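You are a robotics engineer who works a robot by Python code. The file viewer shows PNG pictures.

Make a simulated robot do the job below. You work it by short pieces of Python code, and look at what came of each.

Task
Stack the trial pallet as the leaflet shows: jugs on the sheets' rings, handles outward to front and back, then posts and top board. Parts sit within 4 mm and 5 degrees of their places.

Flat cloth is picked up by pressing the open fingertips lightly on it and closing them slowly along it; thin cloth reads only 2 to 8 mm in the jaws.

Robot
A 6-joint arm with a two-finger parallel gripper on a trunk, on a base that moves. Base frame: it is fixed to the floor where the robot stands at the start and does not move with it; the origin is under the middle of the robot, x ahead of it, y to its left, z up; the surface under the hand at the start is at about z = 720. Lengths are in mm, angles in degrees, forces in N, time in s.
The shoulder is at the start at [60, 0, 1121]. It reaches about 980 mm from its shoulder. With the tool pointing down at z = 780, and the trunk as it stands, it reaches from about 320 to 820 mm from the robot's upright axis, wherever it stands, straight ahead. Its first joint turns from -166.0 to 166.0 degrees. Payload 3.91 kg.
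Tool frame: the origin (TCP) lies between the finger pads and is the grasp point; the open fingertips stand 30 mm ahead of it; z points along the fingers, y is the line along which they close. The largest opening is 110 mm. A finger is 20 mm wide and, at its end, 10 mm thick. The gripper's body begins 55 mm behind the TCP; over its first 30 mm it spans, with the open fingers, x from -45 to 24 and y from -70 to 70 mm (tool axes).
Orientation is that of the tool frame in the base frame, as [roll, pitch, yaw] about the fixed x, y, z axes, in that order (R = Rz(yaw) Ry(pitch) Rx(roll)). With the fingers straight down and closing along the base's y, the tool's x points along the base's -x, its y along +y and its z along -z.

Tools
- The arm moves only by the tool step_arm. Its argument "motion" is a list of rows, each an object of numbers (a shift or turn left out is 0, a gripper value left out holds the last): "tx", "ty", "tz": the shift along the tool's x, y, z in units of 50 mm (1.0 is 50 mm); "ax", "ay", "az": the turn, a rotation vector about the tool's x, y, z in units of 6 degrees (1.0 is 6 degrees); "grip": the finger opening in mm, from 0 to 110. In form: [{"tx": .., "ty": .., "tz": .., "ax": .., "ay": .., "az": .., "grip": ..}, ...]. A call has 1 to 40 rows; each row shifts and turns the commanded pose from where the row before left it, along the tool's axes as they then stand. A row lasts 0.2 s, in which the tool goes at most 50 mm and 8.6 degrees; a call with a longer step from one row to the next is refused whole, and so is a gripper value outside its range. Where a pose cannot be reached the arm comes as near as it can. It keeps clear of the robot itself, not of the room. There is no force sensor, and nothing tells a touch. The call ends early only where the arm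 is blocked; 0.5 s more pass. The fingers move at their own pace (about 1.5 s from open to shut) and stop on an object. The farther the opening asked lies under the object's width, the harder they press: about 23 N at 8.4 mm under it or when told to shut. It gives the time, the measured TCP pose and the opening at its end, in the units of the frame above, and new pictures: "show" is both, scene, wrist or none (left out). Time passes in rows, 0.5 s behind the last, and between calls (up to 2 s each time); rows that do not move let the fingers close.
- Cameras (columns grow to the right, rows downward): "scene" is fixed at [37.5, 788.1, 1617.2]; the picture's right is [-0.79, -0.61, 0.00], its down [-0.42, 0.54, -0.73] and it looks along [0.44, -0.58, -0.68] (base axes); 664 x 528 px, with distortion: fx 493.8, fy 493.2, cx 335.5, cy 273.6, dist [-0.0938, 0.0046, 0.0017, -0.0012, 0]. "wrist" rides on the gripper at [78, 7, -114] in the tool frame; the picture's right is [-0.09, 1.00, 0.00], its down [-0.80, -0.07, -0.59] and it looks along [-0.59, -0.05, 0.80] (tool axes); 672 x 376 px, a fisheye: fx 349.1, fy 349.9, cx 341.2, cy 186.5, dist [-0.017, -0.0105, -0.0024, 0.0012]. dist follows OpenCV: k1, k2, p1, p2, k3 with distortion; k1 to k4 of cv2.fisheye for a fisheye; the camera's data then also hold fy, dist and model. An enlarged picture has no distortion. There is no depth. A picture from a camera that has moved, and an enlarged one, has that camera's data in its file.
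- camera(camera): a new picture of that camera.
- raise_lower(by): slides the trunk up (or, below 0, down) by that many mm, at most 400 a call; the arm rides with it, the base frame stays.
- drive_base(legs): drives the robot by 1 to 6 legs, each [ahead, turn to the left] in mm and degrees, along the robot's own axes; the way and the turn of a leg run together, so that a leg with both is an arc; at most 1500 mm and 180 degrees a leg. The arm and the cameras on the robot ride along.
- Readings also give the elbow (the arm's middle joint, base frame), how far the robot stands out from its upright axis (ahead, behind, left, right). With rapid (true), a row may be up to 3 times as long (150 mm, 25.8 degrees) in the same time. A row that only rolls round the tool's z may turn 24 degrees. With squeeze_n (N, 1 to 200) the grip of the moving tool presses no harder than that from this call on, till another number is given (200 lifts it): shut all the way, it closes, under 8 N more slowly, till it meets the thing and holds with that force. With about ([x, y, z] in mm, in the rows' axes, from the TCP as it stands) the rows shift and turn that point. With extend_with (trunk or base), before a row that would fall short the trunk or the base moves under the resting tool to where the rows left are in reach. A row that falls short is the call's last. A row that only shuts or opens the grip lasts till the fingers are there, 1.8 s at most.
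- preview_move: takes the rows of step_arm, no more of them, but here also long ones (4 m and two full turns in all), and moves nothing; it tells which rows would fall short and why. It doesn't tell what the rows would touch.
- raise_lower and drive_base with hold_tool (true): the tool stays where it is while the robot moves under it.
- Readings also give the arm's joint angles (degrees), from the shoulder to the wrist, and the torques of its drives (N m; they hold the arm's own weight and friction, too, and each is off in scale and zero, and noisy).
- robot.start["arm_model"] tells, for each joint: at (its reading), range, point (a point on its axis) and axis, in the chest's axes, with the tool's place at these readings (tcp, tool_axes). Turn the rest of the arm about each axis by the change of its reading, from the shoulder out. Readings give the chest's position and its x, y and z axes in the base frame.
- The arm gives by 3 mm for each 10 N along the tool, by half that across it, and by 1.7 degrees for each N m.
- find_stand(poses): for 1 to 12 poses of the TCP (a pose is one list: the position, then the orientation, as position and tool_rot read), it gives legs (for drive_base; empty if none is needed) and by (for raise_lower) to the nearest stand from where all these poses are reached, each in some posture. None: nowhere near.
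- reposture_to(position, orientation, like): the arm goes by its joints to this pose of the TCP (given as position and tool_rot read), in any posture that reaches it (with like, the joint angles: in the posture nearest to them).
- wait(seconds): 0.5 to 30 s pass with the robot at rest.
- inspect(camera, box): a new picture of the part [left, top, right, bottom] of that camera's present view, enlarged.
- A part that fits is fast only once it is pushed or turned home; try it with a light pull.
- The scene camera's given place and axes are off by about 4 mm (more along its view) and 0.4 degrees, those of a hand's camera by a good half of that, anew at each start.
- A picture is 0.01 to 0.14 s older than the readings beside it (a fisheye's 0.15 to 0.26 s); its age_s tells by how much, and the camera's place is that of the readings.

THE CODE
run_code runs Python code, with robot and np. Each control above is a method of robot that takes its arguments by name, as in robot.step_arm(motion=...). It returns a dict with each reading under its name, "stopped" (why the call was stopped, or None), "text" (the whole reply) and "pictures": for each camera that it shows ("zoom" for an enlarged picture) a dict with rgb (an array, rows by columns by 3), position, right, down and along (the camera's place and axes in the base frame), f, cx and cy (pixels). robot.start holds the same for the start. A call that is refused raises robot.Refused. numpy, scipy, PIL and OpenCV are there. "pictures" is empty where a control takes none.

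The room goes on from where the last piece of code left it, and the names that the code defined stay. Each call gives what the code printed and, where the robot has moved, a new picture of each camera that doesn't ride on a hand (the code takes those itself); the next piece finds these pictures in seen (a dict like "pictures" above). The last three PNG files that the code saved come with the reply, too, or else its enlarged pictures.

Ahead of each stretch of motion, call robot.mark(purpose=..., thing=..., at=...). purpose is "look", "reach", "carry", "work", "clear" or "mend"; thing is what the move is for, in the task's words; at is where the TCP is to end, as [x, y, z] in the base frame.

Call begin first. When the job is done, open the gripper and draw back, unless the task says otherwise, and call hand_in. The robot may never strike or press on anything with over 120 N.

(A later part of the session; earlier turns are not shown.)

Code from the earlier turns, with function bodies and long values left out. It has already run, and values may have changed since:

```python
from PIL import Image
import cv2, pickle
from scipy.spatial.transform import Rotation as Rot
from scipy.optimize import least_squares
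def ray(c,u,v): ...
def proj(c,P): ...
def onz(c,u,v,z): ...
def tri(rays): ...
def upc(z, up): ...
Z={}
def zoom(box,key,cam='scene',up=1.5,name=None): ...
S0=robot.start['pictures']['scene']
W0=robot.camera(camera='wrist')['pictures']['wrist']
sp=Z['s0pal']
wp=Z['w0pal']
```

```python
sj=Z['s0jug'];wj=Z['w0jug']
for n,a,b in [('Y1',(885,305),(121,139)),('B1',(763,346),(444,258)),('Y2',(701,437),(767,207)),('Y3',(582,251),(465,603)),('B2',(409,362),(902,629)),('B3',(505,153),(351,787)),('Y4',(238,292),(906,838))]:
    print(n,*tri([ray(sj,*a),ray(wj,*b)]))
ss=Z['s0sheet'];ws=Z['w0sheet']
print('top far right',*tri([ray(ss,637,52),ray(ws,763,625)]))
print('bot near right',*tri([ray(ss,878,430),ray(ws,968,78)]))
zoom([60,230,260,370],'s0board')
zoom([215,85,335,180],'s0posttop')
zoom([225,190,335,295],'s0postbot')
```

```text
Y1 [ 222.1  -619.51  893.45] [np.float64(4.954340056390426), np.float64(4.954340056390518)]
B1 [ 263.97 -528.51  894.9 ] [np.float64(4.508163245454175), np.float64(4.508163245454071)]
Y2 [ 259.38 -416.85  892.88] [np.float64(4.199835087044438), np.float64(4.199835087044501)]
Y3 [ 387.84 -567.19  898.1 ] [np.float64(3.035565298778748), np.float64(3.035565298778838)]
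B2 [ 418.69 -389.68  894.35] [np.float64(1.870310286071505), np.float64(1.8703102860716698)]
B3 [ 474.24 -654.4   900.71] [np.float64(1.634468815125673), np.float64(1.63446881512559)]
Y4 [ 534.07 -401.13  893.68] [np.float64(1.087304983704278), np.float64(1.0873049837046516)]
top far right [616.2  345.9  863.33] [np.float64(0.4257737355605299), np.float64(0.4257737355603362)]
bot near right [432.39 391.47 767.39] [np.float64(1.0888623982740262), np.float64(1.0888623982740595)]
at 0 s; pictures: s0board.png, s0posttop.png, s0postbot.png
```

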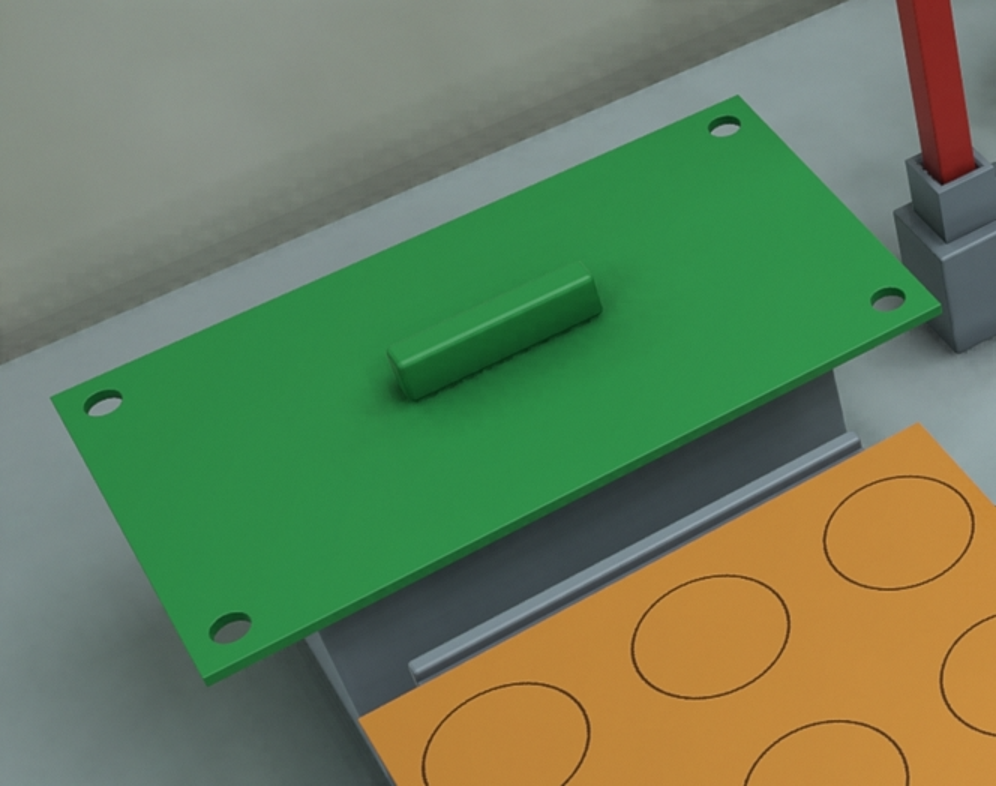

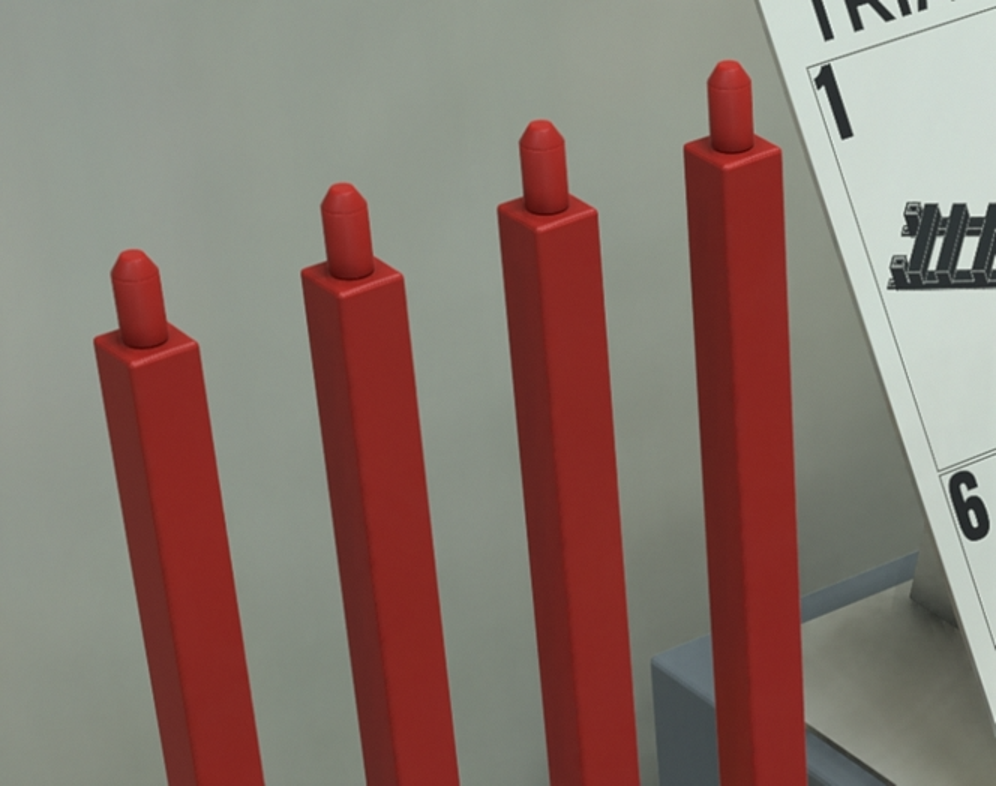

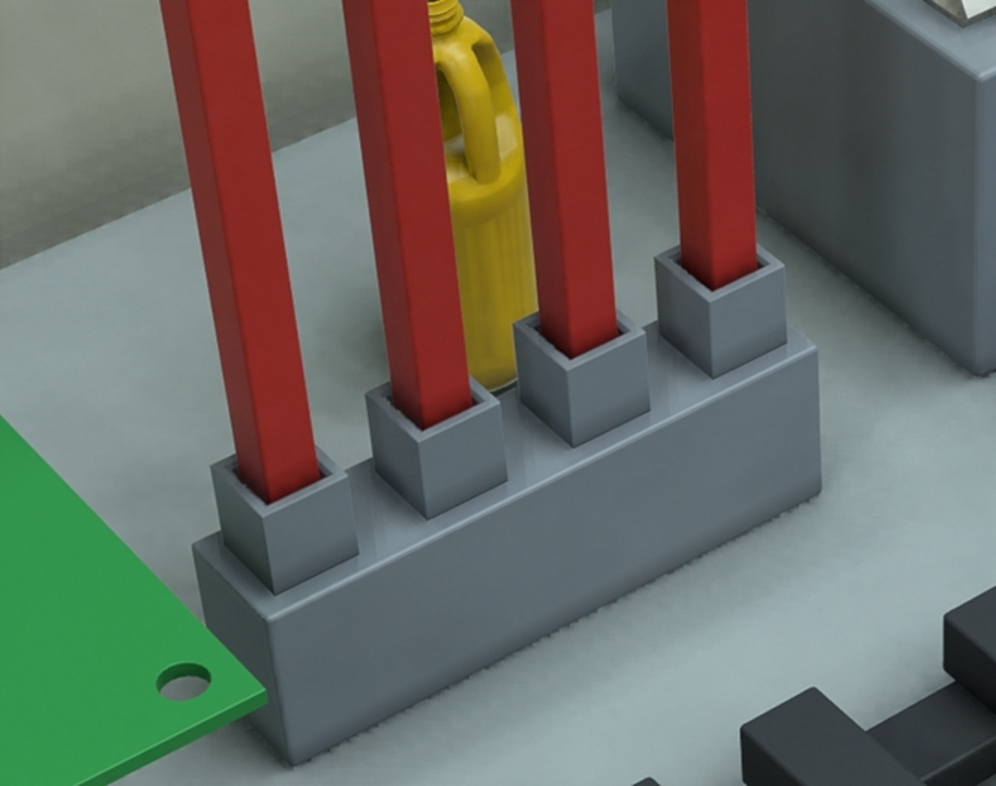

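```python
sb=Z['s0board']
P,e=tri([ray(sb,887,299),ray(ws,607,751)]);print('board hole near right',P,e)
zb=P[2]
H=[onz(sb,*a,zb) for a in [(887,299),(724,125),(103,403),(230,627)]]
print(np.array(H),[np.linalg.norm(H[i]-H[(i+1)%4]) for i in range(4)])
C=[onz(sb,*a,zb) for a in [(941,307),(738,95),(51,397),(205,680)]]
print(np.array(C),[np.linalg.norm(C[i]-C[(i+1)%4]) for i in range(4)])
C=[onz(ss,*a,863) for a in [(637,52),(867,305),(323,645),(129,320)]]
print('sheet',np.array(C),[np.linalg.norm(C[i]-C[(i+1)%4]) for i in range(4)])
R_=[onz(ss,*a,863) for a in [(619,151),(448,246),(262,348),(728,279),(552,384),(360,500)]]
print(np.array(R_))
for z in (810,815,820): print(z,onz(ss,873,370,z),onz(ss,351,705,z))
for z in (762,767,772): print(z,onz(ss,878,430,z),onz(ss,378,761,z))
print('slats')
for z in (765,770):
  print(z,np.array([onz(sp,*a,z) for a in [(137,334),(194,303),(487,583),(424,622),(262,267),(317,236),(611,499),(553,537),(412,184),(464,155),(764,401),(711,435),(522,123),(573,95),(875,331),(826,362)]]))
print('bench edge',onz(ss,590,783,720),onz(ss,995,500,720),onz(sj,270,202,720),onz(sj,690,408,720),onz(sj,835,645,720))
pb=Z['s0postbot']
print('rack base',onz(pb,295,765,720),onz(pb,822,490,720),'leaflet box',onz(pb,980,375,720),onz(pb,620,100,720))
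print('hidden yellow',onz(pb,490,370,720))
```

```text
board hole near right [670.81 308.44 876.97] [np.float64(0.2581824945459076), np.float64(0.2581824945457183)]
[[671.15 308.3  876.97]
 [823.32 270.1  876.97]
 [893.71 559.61 876.97]
 [742.64 597.14 876.97]] [np.float64(156.89323988586395), np.float64(297.9460520172554), np.float64(155.66654148765448), np.float64(297.55803517764264)]
[[648.06 297.2  876.97]
 [835.53 250.14 876.97]
 [914.89 571.28 876.97]
 [727.58 618.   876.97]] [np.float64(193.28672738516698), np.float64(330.80045270140107), np.float64(193.0514404991275), np.float64(330.51127222018005)]
sheet [[615.92 345.9  863.  ]
 [431.16 391.58 863.  ]
 [492.14 634.86 863.  ]
 [676.88 589.05 863.  ]] [np.float64(190.3192610636109), np.float64(250.80856524920247), np.float64(190.33845813096835), np.float64(250.68211037844182)]
[[578.14 395.13 863.  ]
 [598.78 479.62 863.  ]
 [619.96 563.64 863.  ]
 [488.22 417.79 863.  ]
 [509.27 501.73 863.  ]
 [529.77 586.   863.  ]]
810 [433.49 389.1  810.  ] [495.05 633.77 810.  ]
815 [431.04 391.58 815.  ] [492.22 634.73 815.  ]
820 [428.59 394.05 820.  ] [489.38 635.69 820.  ]
762 [433.69 389.13 762.  ] [494.43 633.57 762.  ]
767 [431.37 391.47 767.  ] [491.76 634.47 767.  ]
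772 [429.05 393.8  772.  ] [489.09 635.37 772.  ]
slats
765 [[620.94 204.81 765.  ]
 [613.48 175.37 765.  ]
 [419.6  223.63 765.  ]
 [427.89 254.38 765.  ]
 [603.96 139.81 765.  ]
 [596.82 109.38 765.  ]
 [404.76 157.46 765.  ]
 [412.19 188.34 765.  ]
 [583.46  55.89 765.  ]
 [576.12  25.37 765.  ]
 [383.5   73.01 765.  ]
 [391.02 102.96 765.  ]
 [567.6   -9.31 765.  ]
 [559.86 -40.47 765.  ]
 [366.77   8.46 765.  ]
 [374.23  37.41 765.  ]]
770 [[617.52 208.24 770.  ]
 [610.1  178.97 770.  ]
 [417.35 226.94 770.  ]
 [425.6  257.51 770.  ]
 [600.64 143.62 770.  ]
 [593.54 113.36 770.  ]
 [402.61 161.16 770.  ]
 [409.99 191.85 770.  ]
 [580.25  60.18 770.  ]
 [572.96  29.85 770.  ]
 [381.47  77.2  770.  ]
 [388.94 106.98 770.  ]
 [564.49  -4.63 770.  ]
 [556.8  -35.61 770.  ]
 [364.84  13.03 770.  ]
 [372.26  41.82 770.  ]]
bench edge [437.37 577.39 720.  ] [384.16 365.22 720.  ] [ 696.7  -824.69  720.  ] [ 326.1 -735.7  720. ] [ 160.11 -529.51  720.  ]
rack base [744.57 212.39 720.  ] [689.89 -10.71 720.  ] leaflet box [ 683.38 -100.8   720.  ] [ 913.82 -155.7   720.  ]
hidden yellow [835.96  11.87 720.  ]
at 0 s; pictures: none, as the robot has not moved
```

```python
zoom([505,0,635,130],'s0grip')
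zoom([470,150,664,470],'s0robot')
zoom([235,150,345,260],'s0hid')
```

```text
at 0 s; pictures: s0grip.png, s0robot.png, s0hid.png
```

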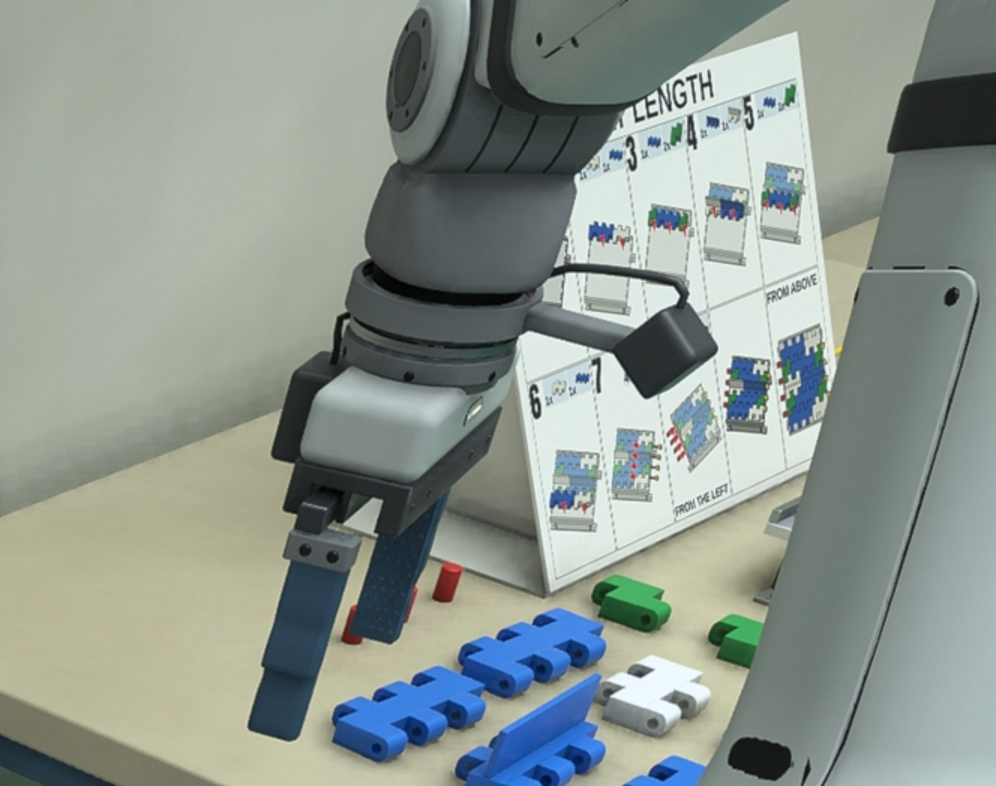

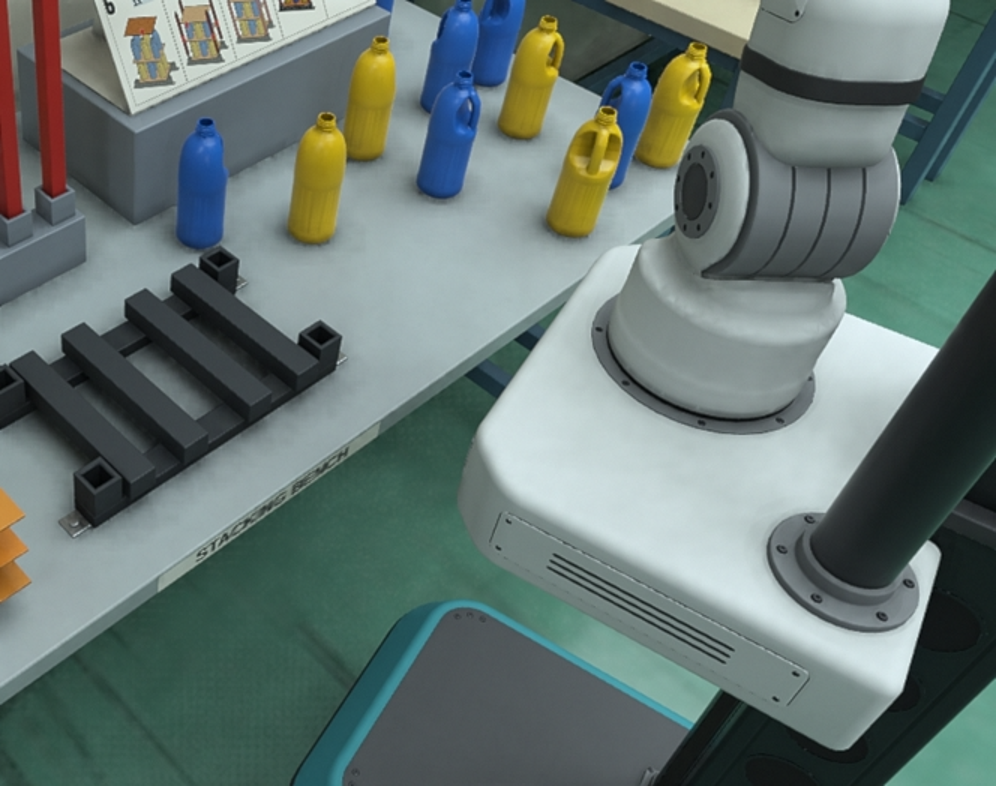

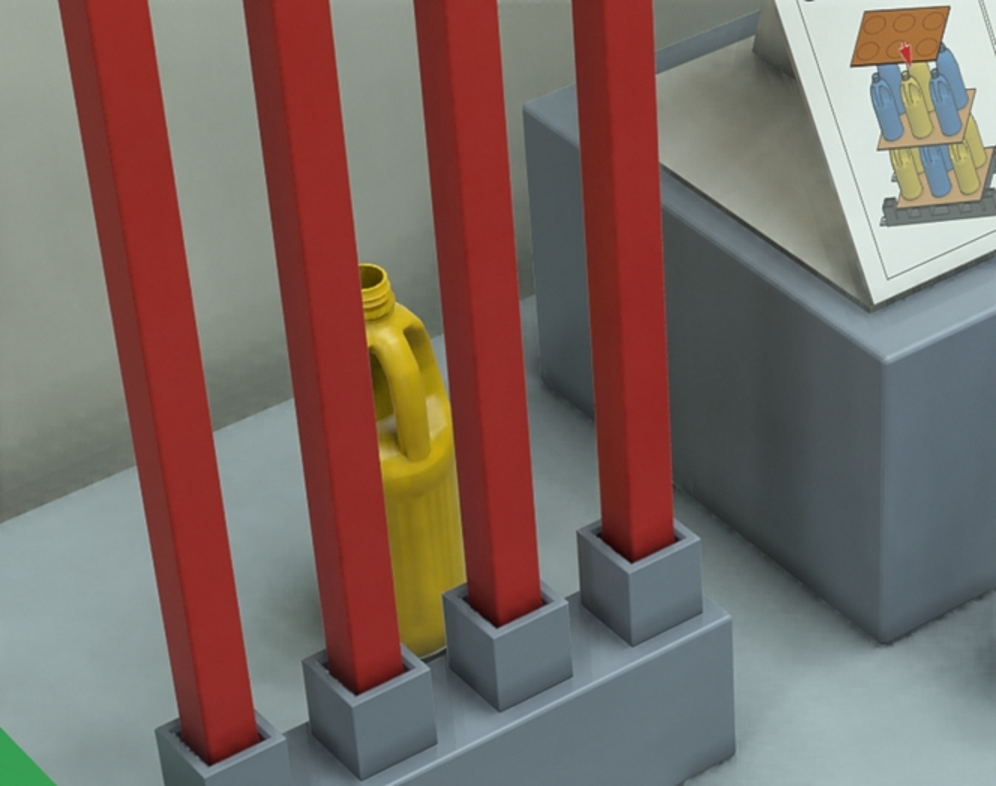

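```python
def Rrpy(r): return Rot.from_euler('xyz',r,degrees=True).as_matrix()
R0=Rrpy(robot.start['tool_rot']); T0=np.array(robot.start['position'])
for k in Z:
    Z[k]['kind']='wrist' if k.startswith('w') else 'scene'; Z[k]['R']=R0; Z[k]['T']=T0
CAL=np.zeros(12)  # scene dpos, drot(deg, base); wrist dpos, drot (tool)
def cor(c,cal=None):
    cal=CAL if cal is None else cal
    d={k:v for k,v in c.items()}
    if c['kind']=='scene': dp=cal[0:3]; dr=cal[3:6]
    else: dp=c['R']@cal[6:9]; dr=c['R']@cal[9:12]
    M=Rot.from_rotvec(np.radians(dr)).as_matrix()
    d['position']=np.array(c['position'])+dp
    for k in('right','down','along'): d[k]=M@np.array(c[k])
    return d
OBS=[]
def ob(n,k,u,v,s=1.5): OBS.append((n,k,u,v,s))
for n,a,b in [('kNL',(348,601),(667,542)),('kNR',(879,268),(231,471)),('kFL',(121,374),(481,753)),('kFR',(639,86),(104,700))]:
    ob(n,'s0pal',*a);ob(n,'w0pal',*b)
for n,a,b in [('jY1',(885,305),(121,139)),('jB1',(763,346),(444,258)),('jY2',(701,437),(767,207)),('jY3',(582,251),(465,603)),('jB2',(409,362),(902,629)),('jB3',(505,153),(351,787)),('jY4',(238,292),(906,838))]:
    ob(n,'s0jug',*a);ob(n,'w0jug',*b)
ob('sTFR','s0sheet',637,52);ob('sTFR','w0sheet',763,625);ob('sBNR','s0sheet',878,430);ob('sBNR','w0sheet',968,78)
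ob('hNR','s0board',887,299);ob('hNR','w0sheet',607,751)
def bundle(extra=None,verbose=True):
    names=sorted({o[0] for o in OBS if sum(1 for q in OBS if q[0]==o[0])>1})
    P0=[tri([ray(cor(Z[o[1]]),o[2],o[3]) for o in OBS if o[0]==n])[0] for n in names]
    ix={n:i for i,n in enumerate(names)}
    def f(x):
        cal=x[:12];P=x[12:].reshape(-1,3); r=[]
        cs={k:cor(Z[k],cal) for k in {o[1] for o in OBS}}
        for n,k,u,v,s in OBS:
            if n in ix: r+=list((proj(cs[k],P[ix[n]])[0]-(u,v))/s)
        r+=list(cal/np.array([4,4,4,.3,.3,.3,2,2,2,.2,.2,.2]))
        for pre in('k','j'):
            zs=np.array([P[ix[n],2] for n in names if n[0]==pre]); r+=list((zs-zs.mean())/0.3)
        if extra: r+=extra(cal,{n:P[ix[n]] for n in names})
        return np.array(r)
    s=least_squares(f,np.r_[CAL,np.ravel(P0)])
    P={n:s.x[12:].reshape(-1,3)[ix[n]] for n in names}
    cov=np.linalg.inv(s.jac.T@s.jac)
    if verbose: print('cal',s.x[:12],'\nsd',np.sqrt(np.diag(cov))[:12],'rms',np.sqrt(np.mean(s.fun**2)))
    return s.x[:12],P
def ex(cal,P):
    c=cor(Z['s0grip'],cal)
    a=proj(c,T0+R0@np.array([0,65,30]))[0]-(272,735); b=proj(c,T0+R0@np.array([0,-55,30]))[0]-(375,639)
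    return list(a/4)+list(b/4)
print(ex(CAL,None))
CAL,PT=bundle(ex)
print(ex(CAL,None))
for n in PT: print(n,PT[n])
```

```text
[np.float64(-7.74651030462644), np.float64(2.3987258499720667), np.float64(-8.576162165452672), np.float64(2.2580846307915863)]
cal [ 3.71  1.44 -0.87  0.23  0.03  0.32 -1.78  0.19 -0.38 -0.17 -0.05 -0.08] 
sd [2.95 3.7  2.89 0.11 0.15 0.13 1.37 1.93 1.39 0.12 0.15 0.14] rms 0.5322294283554696
[np.float64(-0.18780473217617555), np.float64(-0.08102705988574144), np.float64(-0.9027390261999244), np.float64(-0.3390009517908652)]
hNR [676.07 317.15 875.41]
jB1 [ 271.81 -531.78  883.64]
jB2 [ 428.74 -389.27  883.63]
jB3 [ 490.06 -667.29  883.57]
jY1 [ 229.27 -623.27  883.61]
jY2 [ 266.45 -416.56  883.65]
jY3 [ 399.62 -574.46  883.6 ]
jY4 [ 546.09 -400.66  883.57]
kFL [610.9  240.86 769.95]
kFR [540.4  -47.07 769.97]
kNL [459.74 275.86 769.65]
kNR [389.5  -11.55 769.81]
sBNR [436.08 399.46 766.47]
sTFR [620.94 354.52 862.19]
at 0 s; pictures: none, as the robot has not moved
```

```python
K=np.array([PT[n] for n in('kNL','kNR','kFL','kFR')]); PC=K.mean(0); 
vv=(K[0]-K[1]+K[2]-K[3]); TH=np.degrees(np.arctan2(vv[1],vv[0]))-90
print(PC,TH)
def Rz(a): return Rot.from_euler('z',a,degrees=True).as_matrix()
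PC[2]=0
def toB(P): return (np.array(P)-PC)@Rz(TH)
def frB(P): return np.array(P)@Rz(TH).T+PC
print(toB(K))
def bz(k,u,v,z): return toB(onz(cor(Z[k]),u,v,z))
Z['S0']=dict(S0,kind='scene'); Z['W0']=dict(W0,kind='wrist',R=R0,T=T0)
print('robot',toB([-5.5,0,0]),'scene cam',toB(S0['position']))
print('front edge',bz('s0sheet',590,783,720),bz('s0sheet',995,500,720),bz('s0jug',835,645,720),bz('w0pal',0,229,720),bz('w0pal',1007,420,720))
print('right edge',bz('s0jug',270,202,720),bz('s0jug',690,408,720))
print('back edge',bz('s0postbot',0,268,720),bz('s0postbot',355,118,720),bz('s0board',0,362,720))
print('leaflet box',bz('s0postbot',980,375,720),bz('s0postbot',620,100,720))
print('rack',bz('s0postbot',295,765,720),bz('s0postbot',822,490,720))
def vert(k,u,v,Pb):
    o,d=ray(cor(Z[k]),u,v); o=toB(o); d=d@Rz(TH); t=((np.array(Pb)[:2]-o[:2])@d[:2])/(d[:2]@d[:2]); return o+t*d
b=bz('s0postbot',295,765,720); print('rack top',vert('s0postbot',272,615,b))
b=bz('s0postbot',980,375,720); print('box top',vert('s0postbot',980,78,b))
zr=vert('s0postbot',272,615,bz('s0postbot',295,765,720))[2]
for a,b in [((277,594),(265,512)),((427,518),(420,437)),((576,446),(571,366)),((714,378),(711,297))]:
    p=bz('s0postbot',*a,zr); print('collar',p,vert('s0postbot',*b,p))
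for n in PT: print(n,toB(PT[n]))
print('Y6',bz('s0hid',369,276,883.6),'B4',bz('s0jug',408,209,883.6),'B5',bz('s0jug',247,81,883.6),'Y5',bz('s0jug',128,449,883.6),'B6',bz('s0robot',205,123,883.6))
print('sheet',[bz('s0sheet',*a,862) for a in [(637,52),(867,305),(323,645),(129,320)]])
print('board',[bz('s0board',*a,875.4) for a in [(887,299),(724,125),(103,403),(230,627)]])
for z in (764,768): print('slats',np.array([bz('s0pal',*a,z) for a in [(137,334),(194,303),(487,583),(424,622),(262,267),(317,236),(611,499),(553,537),(412,184),(464,155),(764,401),(711,435),(522,123),(573,95),(875,331),(826,362)]]).reshape(4,-1))
zoom([400,0,672,130],'w0floor','wrist')
zoom([0,250,400,528],'s0floor')
zoom([380,270,664,528],'s0floor2')
```

```text
[500.13 114.52 769.84] -13.746307925402476
[[ -77.57  147.11  769.65]
 [ -77.51 -148.75  769.81]
 [  77.57  149.04  769.95]
 [  77.51 -147.4   769.97]]
robot [-463.94 -231.39    0.  ] scene cam [-609.44  544.35 1617.2 ]
front edge [-169.32  443.03  720.  ] [-169.75  225.04  720.  ] [-171.22 -689.78  720.  ] [-167.9  -312.86  720.  ] [-171.88  351.69  720.  ]
right edge [ 415.35 -842.34  720.  ] [  37.83 -846.93  720.  ]
back edge [526.39 110.51 720.  ] [524.71 -54.55 720.  ] [528.36 566.92 720.  ]
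leaflet box [ 230.7  -151.54  720.  ] [ 465.93 -148.52  720.  ]
rack [215.11 164.94 720.  ] [215.52 -63.27 720.  ]
rack top [214.82 164.3  790.4 ]
box top [ 231.64 -150.4   857.59]
collar [222.55 157.67 790.4 ] [222.34 157.23 826.66]
collar [223.35  98.03 790.4 ] [222.87  97.14 826.3 ]
collar [222.65  37.12 790.4 ] [222.32  36.59 826.1 ]
collar [222.56 -22.15 790.4 ] [222.34 -22.47 826.74]
hNR [122.75 238.63 875.41]
jB1 [ -68.21 -682.05  883.64]
jB2 [  50.36 -506.33  883.63]
jB3 [ 175.99 -761.82  883.57]
jY1 [ -87.79 -781.03  883.61]
jY2 [-100.79 -571.41  883.65]
jY3 [  66.09 -693.14  883.6 ]
jY4 [ 167.06 -489.5   883.57]
kFL [ 77.57 149.04 769.95]
kFR [  77.51 -147.4   769.97]
kNL [-77.57 147.11 769.65]
kNR [ -77.51 -148.75  769.81]
sBNR [-129.93  261.55  766.47]
sTFR [ 60.32 261.83 862.19]
Y6 [367.32  -9.71 883.6 ] B4 [ 167.59 -650.57  883.6 ] B5 [ 353.84 -707.38  883.6 ] Y5 [  91.13 -314.13  883.6 ] B6 [ 168.55 -199.24  883.6 ]
sheet [array([ 59.6 , 261.86, 862.  ]), array([-130.06,  261.15,  862.  ]), array([-129.47,  511.37,  862.  ]), array([ 60.44, 511.86, 862.  ])]
board [array([122.52, 238.68, 875.4 ]), array([278.82, 238.72, 875.4 ]), array([278.04, 535.93, 875.4 ]), array([122.74, 535.61, 875.4 ])]
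slats [[  98.27  127.1   764.     98.1    96.87  764.   -100.93   96.39  764.   -100.28  128.09  764.  ]
 [  97.39   60.26  764.     97.77   29.17  764.    -99.38   28.94  764.    -99.61   60.53  764.  ]
 [  97.64  -25.64  764.     97.85  -56.83  764.    -99.67  -57.66  764.    -99.59  -26.96  764.  ]
 [  97.9   -92.31  764.     97.88 -124.2   764.   -100.35 -123.92  764.   -100.09  -94.21  764.  ]]
slats [[  94.96  129.07  768.     94.79   98.98  768.   -103.3    98.51  768.   -102.66  130.05  768.  ]
 [  94.09   62.54  768.     94.47   31.6   768.   -101.76   31.37  768.   -101.99   62.82  768.  ]
 [  94.34  -22.96  768.     94.55  -54.    768.   -102.05  -54.82  768.   -101.97  -24.27  768.  ]
 [  94.6   -89.31  768.     94.57 -121.05  768.   -102.72 -120.77  768.   -102.46  -91.2   768.  ]]
at 0 s; pictures: w0floor.png, s0floor.png, s0floor2.png
```

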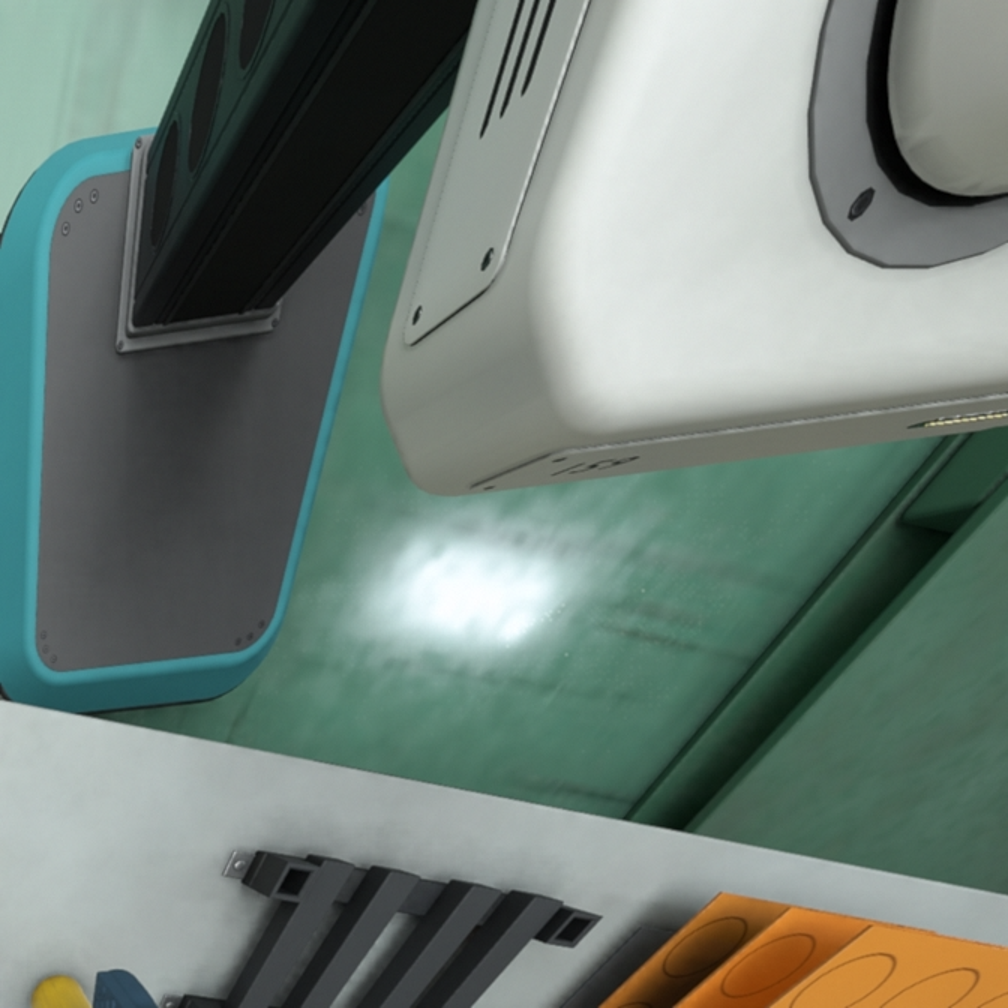

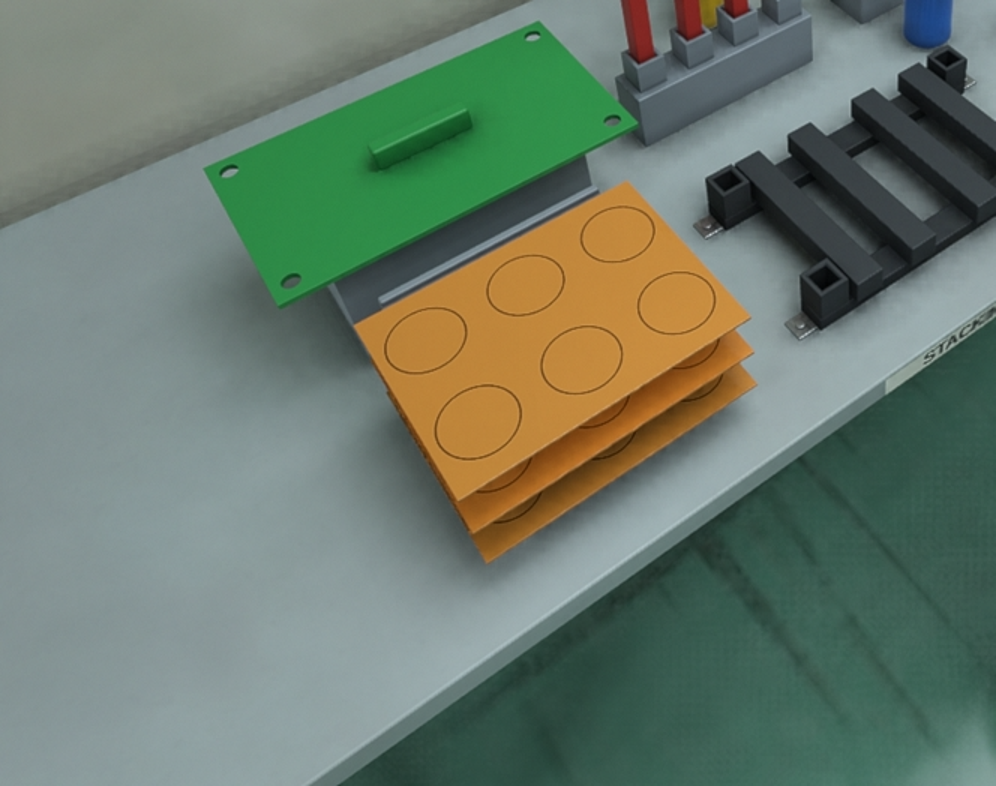

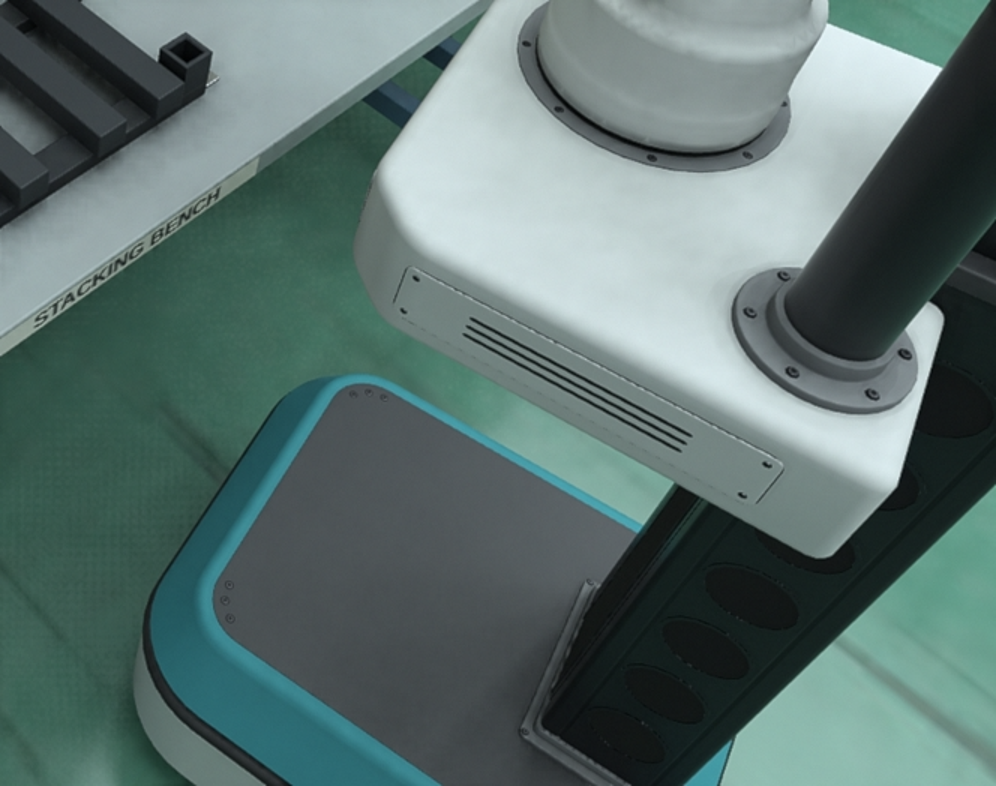

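```python
print('left floor line',bz('w0floor',628,818,0),bz('w0floor',945,442,0))
def oz(k,u,v,z): return onz(cor(Z[k]),u,v,z)
for z in (880,900,920,960):
    print(z,'platform top corners',oz('s0floor2',385,180,z),oz('s0floor2',895,485,z),'arm flange',oz('s0floor2',655,160,z),oz('s0floor2',527,44,z),oz('s0floor2',785,104,z),'mast',oz('s0floor2',826,345,z))
for z in (200,250,300): print(z,'base',oz('s0floor2',143,620,z),oz('s0floor2',300,385,z),oz('s0floor2',360,376,z))
for i,(a,t,c) in enumerate([((146,341),(133,255),0),((352,270),(341,188),0),((548,209),(540,125),0),((733,148),(728,65),0)]):
    pb_=np.array([240,140-60*i])
    print('post',vert('s0posttop',*a,pb_),vert('s0posttop',*t,pb_))
print('collar',[bz('s0postbot',*a,826.4) for a in[(265,512),(349,472),(210,465),(711,297),(785,262),(654,257)]])
print('post at collar',[bz('s0postbot',*a,826.4) for a in[(270,503),(320,478),(240,477),(714,290),(759,267),(682,266)]])
print('socket',[bz('s0pal',*a,769.8) for a in[(354,557),(404,603),(343,646),(292,597),(352,573),(387,603),(345,632),(309,599)]])
# leaflet
A=bz('S0',343,192,858);B=bz('S0',446,146,858);print('leaf bottom',A,B)
def onv(k,u,v,val,ax=1):
    o,d=ray(cor(Z[k]),u,v); o=toB(o); d=d@Rz(TH); return o+d*(val-o[ax])/d[ax]
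print('leaf top',onv('S0',306,81,A[1]),onv('S0',421,48,B[1]),'box right',bz('s0jug',258,238,857.6))
c=zoom([400,185,446,253],'s0Y5',up=1.5)
c=zoom([510,180,560,250],'s0Y2',up=1.5)
c=zoom([490,143,540,210],'s0Y3',up=1.5)
```

```text
Traceback (most recent call last):
  File "code12", line 2, in <module>
    print('left floor line',bz('w0floor',628,818,0),bz('w0floor',945,442,0))
                            ~~^^^^^^^^^^^^^^^^^^^^^
  File "code11", line 10, in bz
    def bz(k,u,v,z): return toB(onz(cor(Z[k]),u,v,z))
                                    ~~~^^^^^^
  File "code10", line 10, in cor
    if c['kind']=='scene': dp=cal[0:3]; dr=cal[3:6]
       ~^^^^^^^^
KeyError: 'kind'
at 0 s; pictures: none, as the robot has not moved
```

```python
ST=robot.start   # latest readings
def tag(c,cam):
    c['kind']='wrist' if cam=='wrist' else 'scene'; c['R']=Rrpy(ST['tool_rot']); c['T']=np.array(ST['position']); c['grip']=ST['grip_width']; return c
def zoom(box,key,cam='scene',up=1.5,name=None):
    z=robot.inspect(camera=cam,box=[int(b) for b in box])['pictures']['zoom']
    c=upc(z,up) if up!=1 else dict(z)
    Z[key]=tag(c,cam)
    if name!='': Image.fromarray(c['rgb']).save(name or (key+'.png'))
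    return c
for k in Z:
    if 'kind' not in Z[k]: tag(Z[k],'wrist' if k[0]=='w' else 'scene')
print('left floor line',bz('w0floor',628,818,0),bz('w0floor',945,442,0))
def oz(k,u,v,z): return onz(cor(Z[k]),u,v,z)
for z in (880,900,920,960):
    print(z,'platform top corners',oz('s0floor2',385,180,z),oz('s0floor2',895,485,z),'arm flange',oz('s0floor2',655,160,z),oz('s0floor2',527,44,z),oz('s0floor2',785,104,z),'mast',oz('s0floor2',826,345,z))
for z in (200,250,300): print(z,'base',oz('s0floor2',143,620,z),oz('s0floor2',300,385,z),oz('s0floor2',360,376,z))
for i,(a,t,c) in enumerate([((146,341),(133,255),0),((352,270),(341,188),0),((548,209),(540,125),0),((733,148),(728,65),0)]):
    pb_=np.array([240,140-60*i])
    print('post',vert('s0posttop',*a,pb_),vert('s0posttop',*t,pb_))
print('collar',[bz('s0postbot',*a,826.4) for a in[(265,512),(349,472),(210,465),(711,297),(785,262),(654,257)]])
print('post at collar',[bz('s0postbot',*a,826.4) for a in[(270,503),(320,478),(240,477),(714,290),(759,267),(682,266)]])
print('socket',[bz('s0pal',*a,769.8) for a in[(354,557),(404,603),(343,646),(292,597),(352,573),(387,603),(345,632),(309,599)]])
A=bz('S0',343,192,858);B=bz('S0',446,146,858);print('leaf bottom',A,B)
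def onv(k,u,v,val,ax=1):
    o,d=ray(cor(Z[k]),u,v); o=toB(o); d=d@Rz(TH); return o+d*(val-o[ax])/d[ax]
print('leaf top',onv('S0',306,81,A[1]),onv('S0',421,48,B[1]),'box right',bz('s0jug',258,238,857.6))
c=zoom([400,185,446,253],'s0Y5',up=1.5)
c=zoom([510,180,560,250],'s0Y2',up=1.5)
c=zoom([490,143,540,210],'s0Y3',up=1.5)
```

```text
left floor line [-207.49 1078.39    0.  ] [-745.72 1058.8     0.  ]
880 platform top corners [173.19 118.22 880.  ] [-150.    150.63  880.  ] arm flange [ 32.94 -12.3  880.  ] [144.81 -70.14 880.  ] [ -24.49 -123.02  880.  ] mast [-96.75  75.47 880.  ]
900 platform top corners [169.6  136.46 900.  ] [-144.8   167.99  900.  ] arm flange [ 33.16   9.48 900.  ] [142.   -46.79 900.  ] [-22.71 -98.23 900.  ] mast [-93.    94.86 900.  ]
920 platform top corners [166.02 154.69 920.  ] [-139.61  185.34  920.  ] arm flange [ 33.39  31.26 920.  ] [139.19 -23.44 920.  ] [-20.92 -73.45 920.  ] mast [-89.25 114.26 920.  ]
960 platform top corners [158.85 191.16 960.  ] [-129.22  220.05  960.  ] arm flange [ 33.84  74.82 960.  ] [133.56  23.26 960.  ] [-17.35 -23.87 960.  ] mast [-81.76 153.05 960.  ]
200 base [244.46 185.75 200.  ] [ 242.86 -156.44  200.  ] [ 193.22 -209.65  200.  ]
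250 base [237.28 207.07 250.  ] [ 235.74 -123.05  250.  ] [ 187.85 -174.38  250.  ]
300 base [230.11 228.38 300.  ] [228.62 -89.65 300.  ] [ 182.49 -139.1   300.  ]
post [ 240.57  141.18 1161.55] [ 240.49  141.02 1184.07]
post [ 240.58   81.06 1162.23] [ 240.72   81.32 1184.06]
post [ 240.56   20.9  1161.17] [ 240.71   21.14 1183.89]
post [ 240.61  -39.12 1161.03] [ 240.76  -38.9  1183.82]
collar [array([222.61, 157.1 , 826.4 ]), array([222.42, 125.15, 826.4 ]), array([254.09, 159.06, 826.4 ]), array([222.7 , -22.71, 826.4 ]), array([222.41, -54.72, 826.4 ]), array([253.53, -20.47, 826.4 ])]
post at collar [array([225.4 , 153.52, 826.4 ]), array([225.82, 134.19, 826.4 ]), array([242.69, 154.46, 826.4 ]), array([225.21, -25.85, 826.4 ]), array([225.84, -45.88, 826.4 ]), array([243.19, -25.14, 826.4 ])]
socket [array([-61.32, 132.36, 769.8 ]), array([-91.64, 131.21, 769.8 ]), array([-93.16, 162.64, 769.8 ]), array([-61.88, 163.68, 769.8 ]), array([-67.18, 137.94, 769.8 ]), array([-87.48, 136.4 , 769.8 ]), array([-88.34, 157.91, 769.8 ]), array([-66.83, 159.07, 769.8 ])]
leaf bottom [ 263.19 -170.65  858.  ] [ 262.29 -586.81  858.  ]
leaf top [ 416.25 -170.65 1120.44] [ 409.06 -586.81 1122.52] box right [ 231.47 -586.62  857.6 ]
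at 0 s; pictures: s0Y5.png, s0Y2.png, s0Y3.png
```

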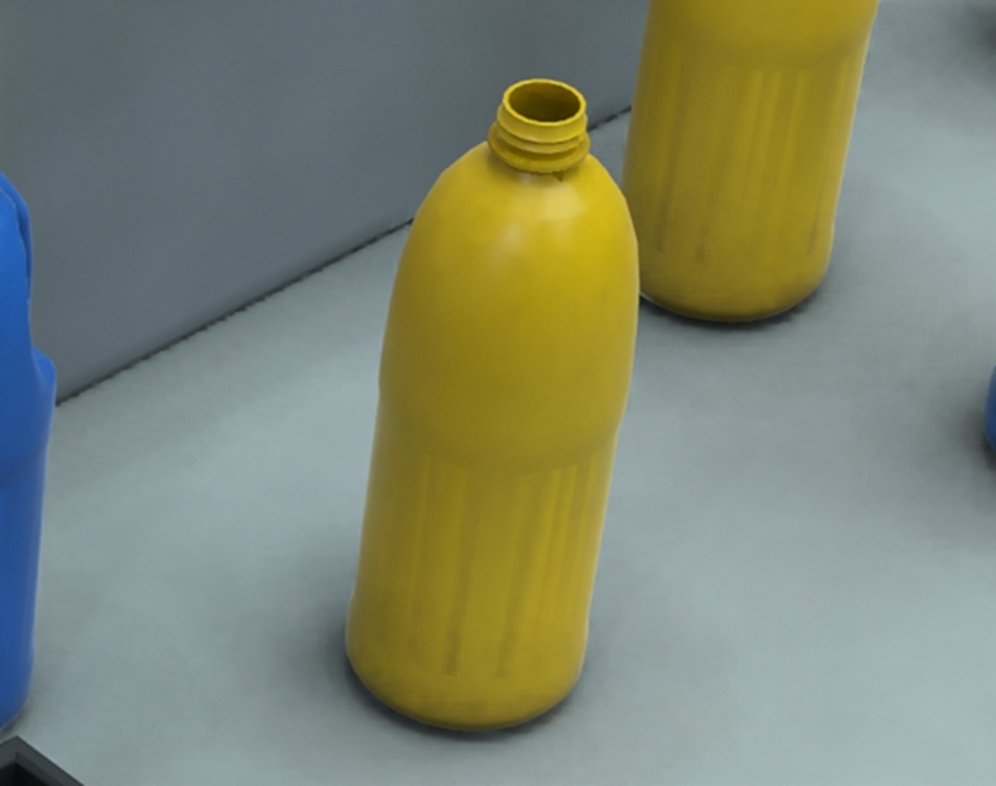

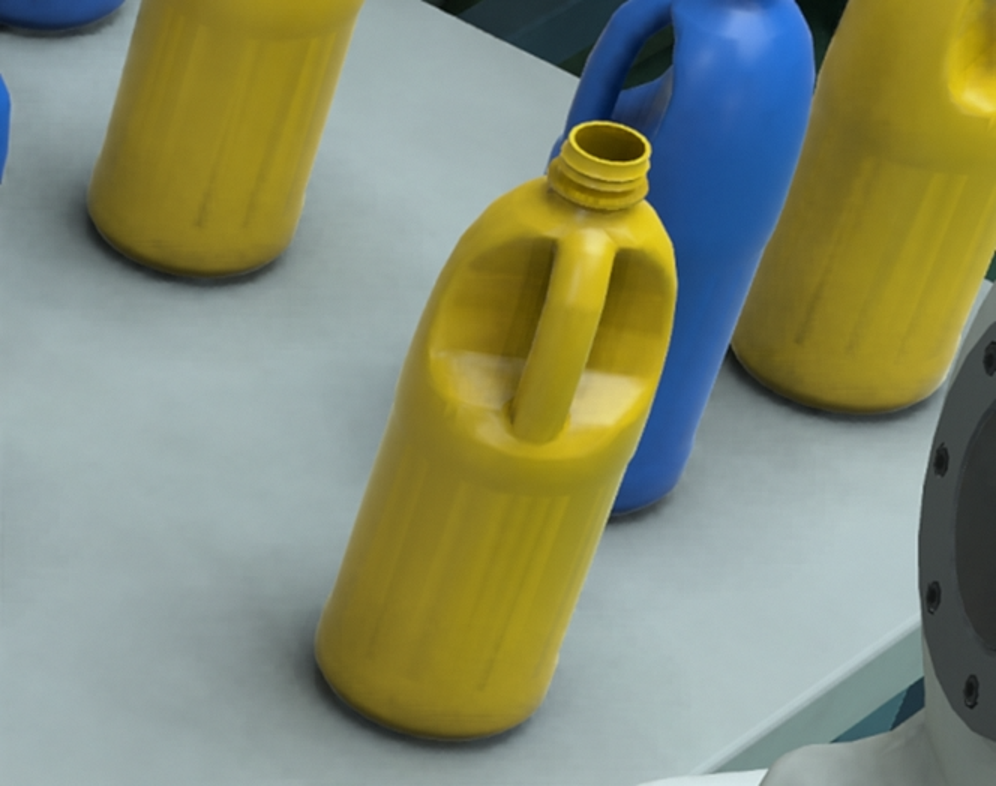

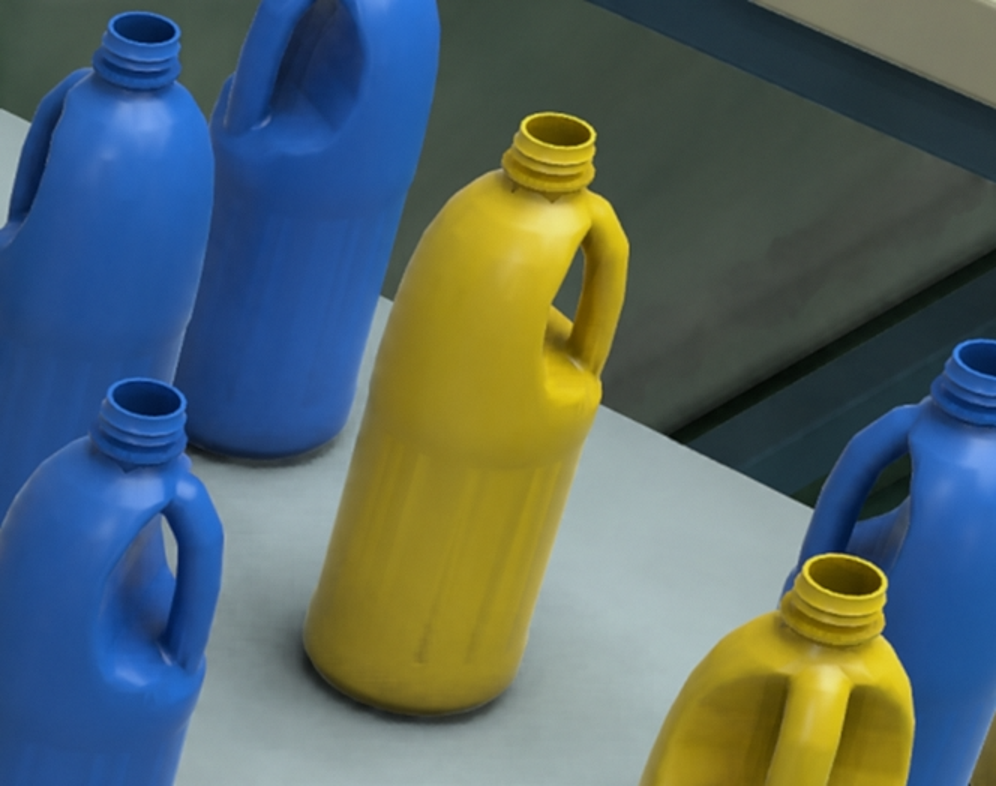

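```python
def axdist(k,u,v,Pb):
    o,d=ray(cor(Z[k]),u,v); o=toB(o); d=d@Rz(TH); t=((np.array(Pb)[:2]-o[:2])@d[:2])/(d[:2]@d[:2]); p=o+t*d
    s=np.sign(d[0]*(p[1]-Pb[1])-d[1]*(p[0]-Pb[0]))
    return round(s*np.hypot(*(p[:2]-np.array(Pb)[:2])),1),round(p[2],1)
m=bz('s0Y5',544,102,883.6);print(m)
for a in [(503,98),(586,105),(497,118),(587,122),(488,138),(589,145),(440,175),(625,195),(400,255),(638,260),(380,380),(627,400),(372,450),(614,470),(355,580),(592,590),(347,630),(586,660)]: print(a,axdist('s0Y5',*a,m))
m=bz('s0Y3',558,130,883.6);print(m)
for a in [(520,126),(596,134),(503,160),(595,170),(605,197),(629,245),(622,305),(602,378),(600,405),(370,390),(305,630),(520,665)]: print(a,axdist('s0Y3',*a,m))
m=bz('s0Y2',610,143,883.6);print(m)
for a in [(569,138),(650,150),(548,175),(648,190),(316,645),(548,690),(400,380),(640,440)]: print(a,axdist('s0Y2',*a,m))
# ring size
print(bz('s0sheet',551,158,862),bz('s0sheet',688,143,862),[bz('s0sheet',*a,862) for a in [(619,151),(448,246),(262,348),(728,279),(552,384),(360,500)]])
```

```text
[  90.81 -314.76  883.6 ]
(503, 98) (np.float64(9.3), np.float64(883.4))
(586, 105) (np.float64(-9.5), np.float64(884.2))
(497, 118) (np.float64(10.0), np.float64(877.8))
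(587, 122) (np.float64(-10.3), np.float64(879.7))
(488, 138) (np.float64(11.4), np.float64(872.1))
(589, 145) (np.float64(-11.6), np.float64(873.6))
(440, 175) (np.float64(21.1), np.float64(860.6))
(625, 195) (np.float64(-21.4), np.float64(861.3))
(400, 255) (np.float64(27.8), np.float64(837.1))
(638, 260) (np.float64(-26.8), np.float64(844.0))
(380, 380) (np.float64(28.6), np.float64(800.5))
(627, 400) (np.float64(-29.7), np.float64(803.9))
(372, 450) (np.float64(28.4), np.float64(779.4))
(614, 470) (np.float64(-29.4), np.float64(782.9))
(355, 580) (np.float64(28.3), np.float64(739.1))
(592, 590) (np.float64(-29.0), np.float64(745.8))
(347, 630) (np.float64(28.7), np.float64(723.0))
(586, 660) (np.float64(-30.4), np.float64(723.9))
[  65.98 -693.81  883.6 ]
(520, 126) (np.float64(9.4), np.float64(882.7))
(596, 134) (np.float64(-9.4), np.float64(884.5))
(503, 160) (np.float64(11.2), np.float64(872.4))
(595, 170) (np.float64(-11.7), np.float64(874.6))
(605, 197) (np.float64(-16.0), np.float64(867.7))
(629, 245) (np.float64(-25.2), np.float64(855.7))
(622, 305) (np.float64(-27.9), np.float64(838.4))
(602, 378) (np.float64(-28.5), np.float64(816.3))
(600, 405) (np.float64(-30.0), np.float64(808.4))
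(370, 390) (np.float64(28.2), np.float64(798.9))
(305, 630) (np.float64(28.1), np.float64(720.7))
(520, 665) (np.float64(-30.0), np.float64(724.5))
[-101.08 -573.03  883.6 ]
(569, 138) (np.float64(9.2), np.float64(882.3))
(650, 150) (np.float64(-9.1), np.float64(884.4))
(548, 175) (np.float64(11.0), np.float64(871.0))
(648, 190) (np.float64(-11.7), np.float64(873.7))
(316, 645) (np.float64(27.8), np.float64(717.9))
(548, 690) (np.float64(-30.1), np.float64(724.3))
(400, 380) (np.float64(28.6), np.float64(804.0))
(640, 440) (np.float64(-29.8), np.float64(805.0))
[ 27.1 326.7 862. ] [ -4.41 273.   862.  ] [array([ 11.28, 300.27, 862.  ]), array([ 11.03, 386.97, 862.  ]), array([ 11.41, 473.44, 862.  ]), array([-81.14, 300.34, 862.  ]), array([-80.91, 386.63, 862.  ]), array([-81.28, 473.18, 862.  ])]
at 0 s; pictures: none, as the robot has not moved
```

```python
AM=robot.start['arm_model']
JI=[0,1,3,4,5,6]
def rotm(a,t):
    a=np.array(a,float);a/=np.linalg.norm(a);Kx=np.array([[0,-a[2],a[1]],[a[2],0,-a[0]],[-a[1],a[0],0]])
    return np.eye(3)+np.sin(t)*Kx+(1-np.cos(t))*Kx@Kx
def fk(q):
    # q: 6 joint angles; returns list of (R,t) maps for links and TCP pose, chest frame
    R=np.eye(3);t=np.zeros(3);L=[]
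    for a,j in zip(q,JI):
        M=rotm(AM['axis'][j],np.radians(a-AM['at'][j]));p=np.array(AM['point'][j])
        t=t+R@(p-M@p);R=R@M;L.append((R,t))
    return L,R@np.array(AM['tcp'])+t,R@np.array(AM['tool_axes']).T
QL=np.array([AM['range'][j] for j in JI])
Q0=np.array([AM['at'][j] for j in JI])
def ik(P,R,q0):
    def f(q):
        _,p,r=fk(q);return np.r_[p-P,200*Rot.from_matrix(r@R.T).as_rotvec()]
    s=least_squares(f,np.clip(q0,QL[:,0]+.01,QL[:,1]-.01),bounds=(QL[:,0],QL[:,1]),xtol=1e-6,ftol=1e-6)
    return s.x,np.linalg.norm(s.fun)
print(fk(Q0)[1:])
c=cor(Z['s0grip']); im=c['rgb'].copy()
def line(im,c,A,B,col,n=12,th=1):
    pts=proj(c,np.linspace(A,B,n)); cv2.polylines(im,[np.round(pts*8).astype(np.int32)],False,col,th,cv2.LINE_AA,3)
def poly(im,c,P,col,closed=True,th=1):
    pts=proj(c,P); cv2.polylines(im,[np.round(pts*8).astype(np.int32)],closed,col,th,cv2.LINE_AA,3)
def box(im,c,R,T,lo,hi,col):
    import itertools
    V=[np.array(v) for v in itertools.product(*zip(lo,hi))]
    for i in range(8):
        for j in range(i):
            if (V[i]!=V[j]).sum()==1: line(im,c,T+R@V[i],T+R@V[j],col)
box(im,c,R0,T0,(-24,-60,-105),(24,60,-55),(255,0,0))
box(im,c,R0,T0,(-45,-30,-110),(-24,30,-65),(255,0,255))
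box(im,c,R0,T0,(62,-13,-145),(104,27,-105),(0,255,0))
box(im,c,R0,T0,(-10,55,-45),(10,65,30),(255,255,0))
a=np.linspace(0,2*np.pi,40)
for z,r in((-130,40),(-160,42)): poly(im,c,T0+(R0@np.stack([r*np.cos(a),r*np.sin(a),z+0*a])).T,(0,255,255))
W=T0+R0@np.array([0,0,-205.]); ax=np.array(AM['axis'][5]); e1=np.cross(ax,[0,0,1])
for s in(-50,50): poly(im,c,W+s*ax+42*(np.outer(np.cos(a),e1)+np.outer(np.sin(a),[0,0,1])),(255,128,0))
Image.fromarray(im).save('a.png')
c=cor(Z['W0']); im=np.ascontiguousarray(upc(c,1.5)['rgb']); c=upc(c,1.5)
box(im,c,R0,T0,(-24,-60,-105),(24,60,-55),(255,0,0));box(im,c,R0,T0,(-10,55,-45),(10,65,30),(255,255,0));box(im,c,R0,T0,(-10,-65,-45),(10,-55,30),(255,255,0))
Image.fromarray(im).save('b.png')
zoom([500,0,664,200],'s0other')
```

```text
(array([ 310.4, -360.7,   30.9]), array([[-1.,  0., -0.],
       [ 0.,  1.,  0.],
       [ 0.,  0., -1.]]))
at 0 s; pictures: a.png, b.png, s0other.png
```

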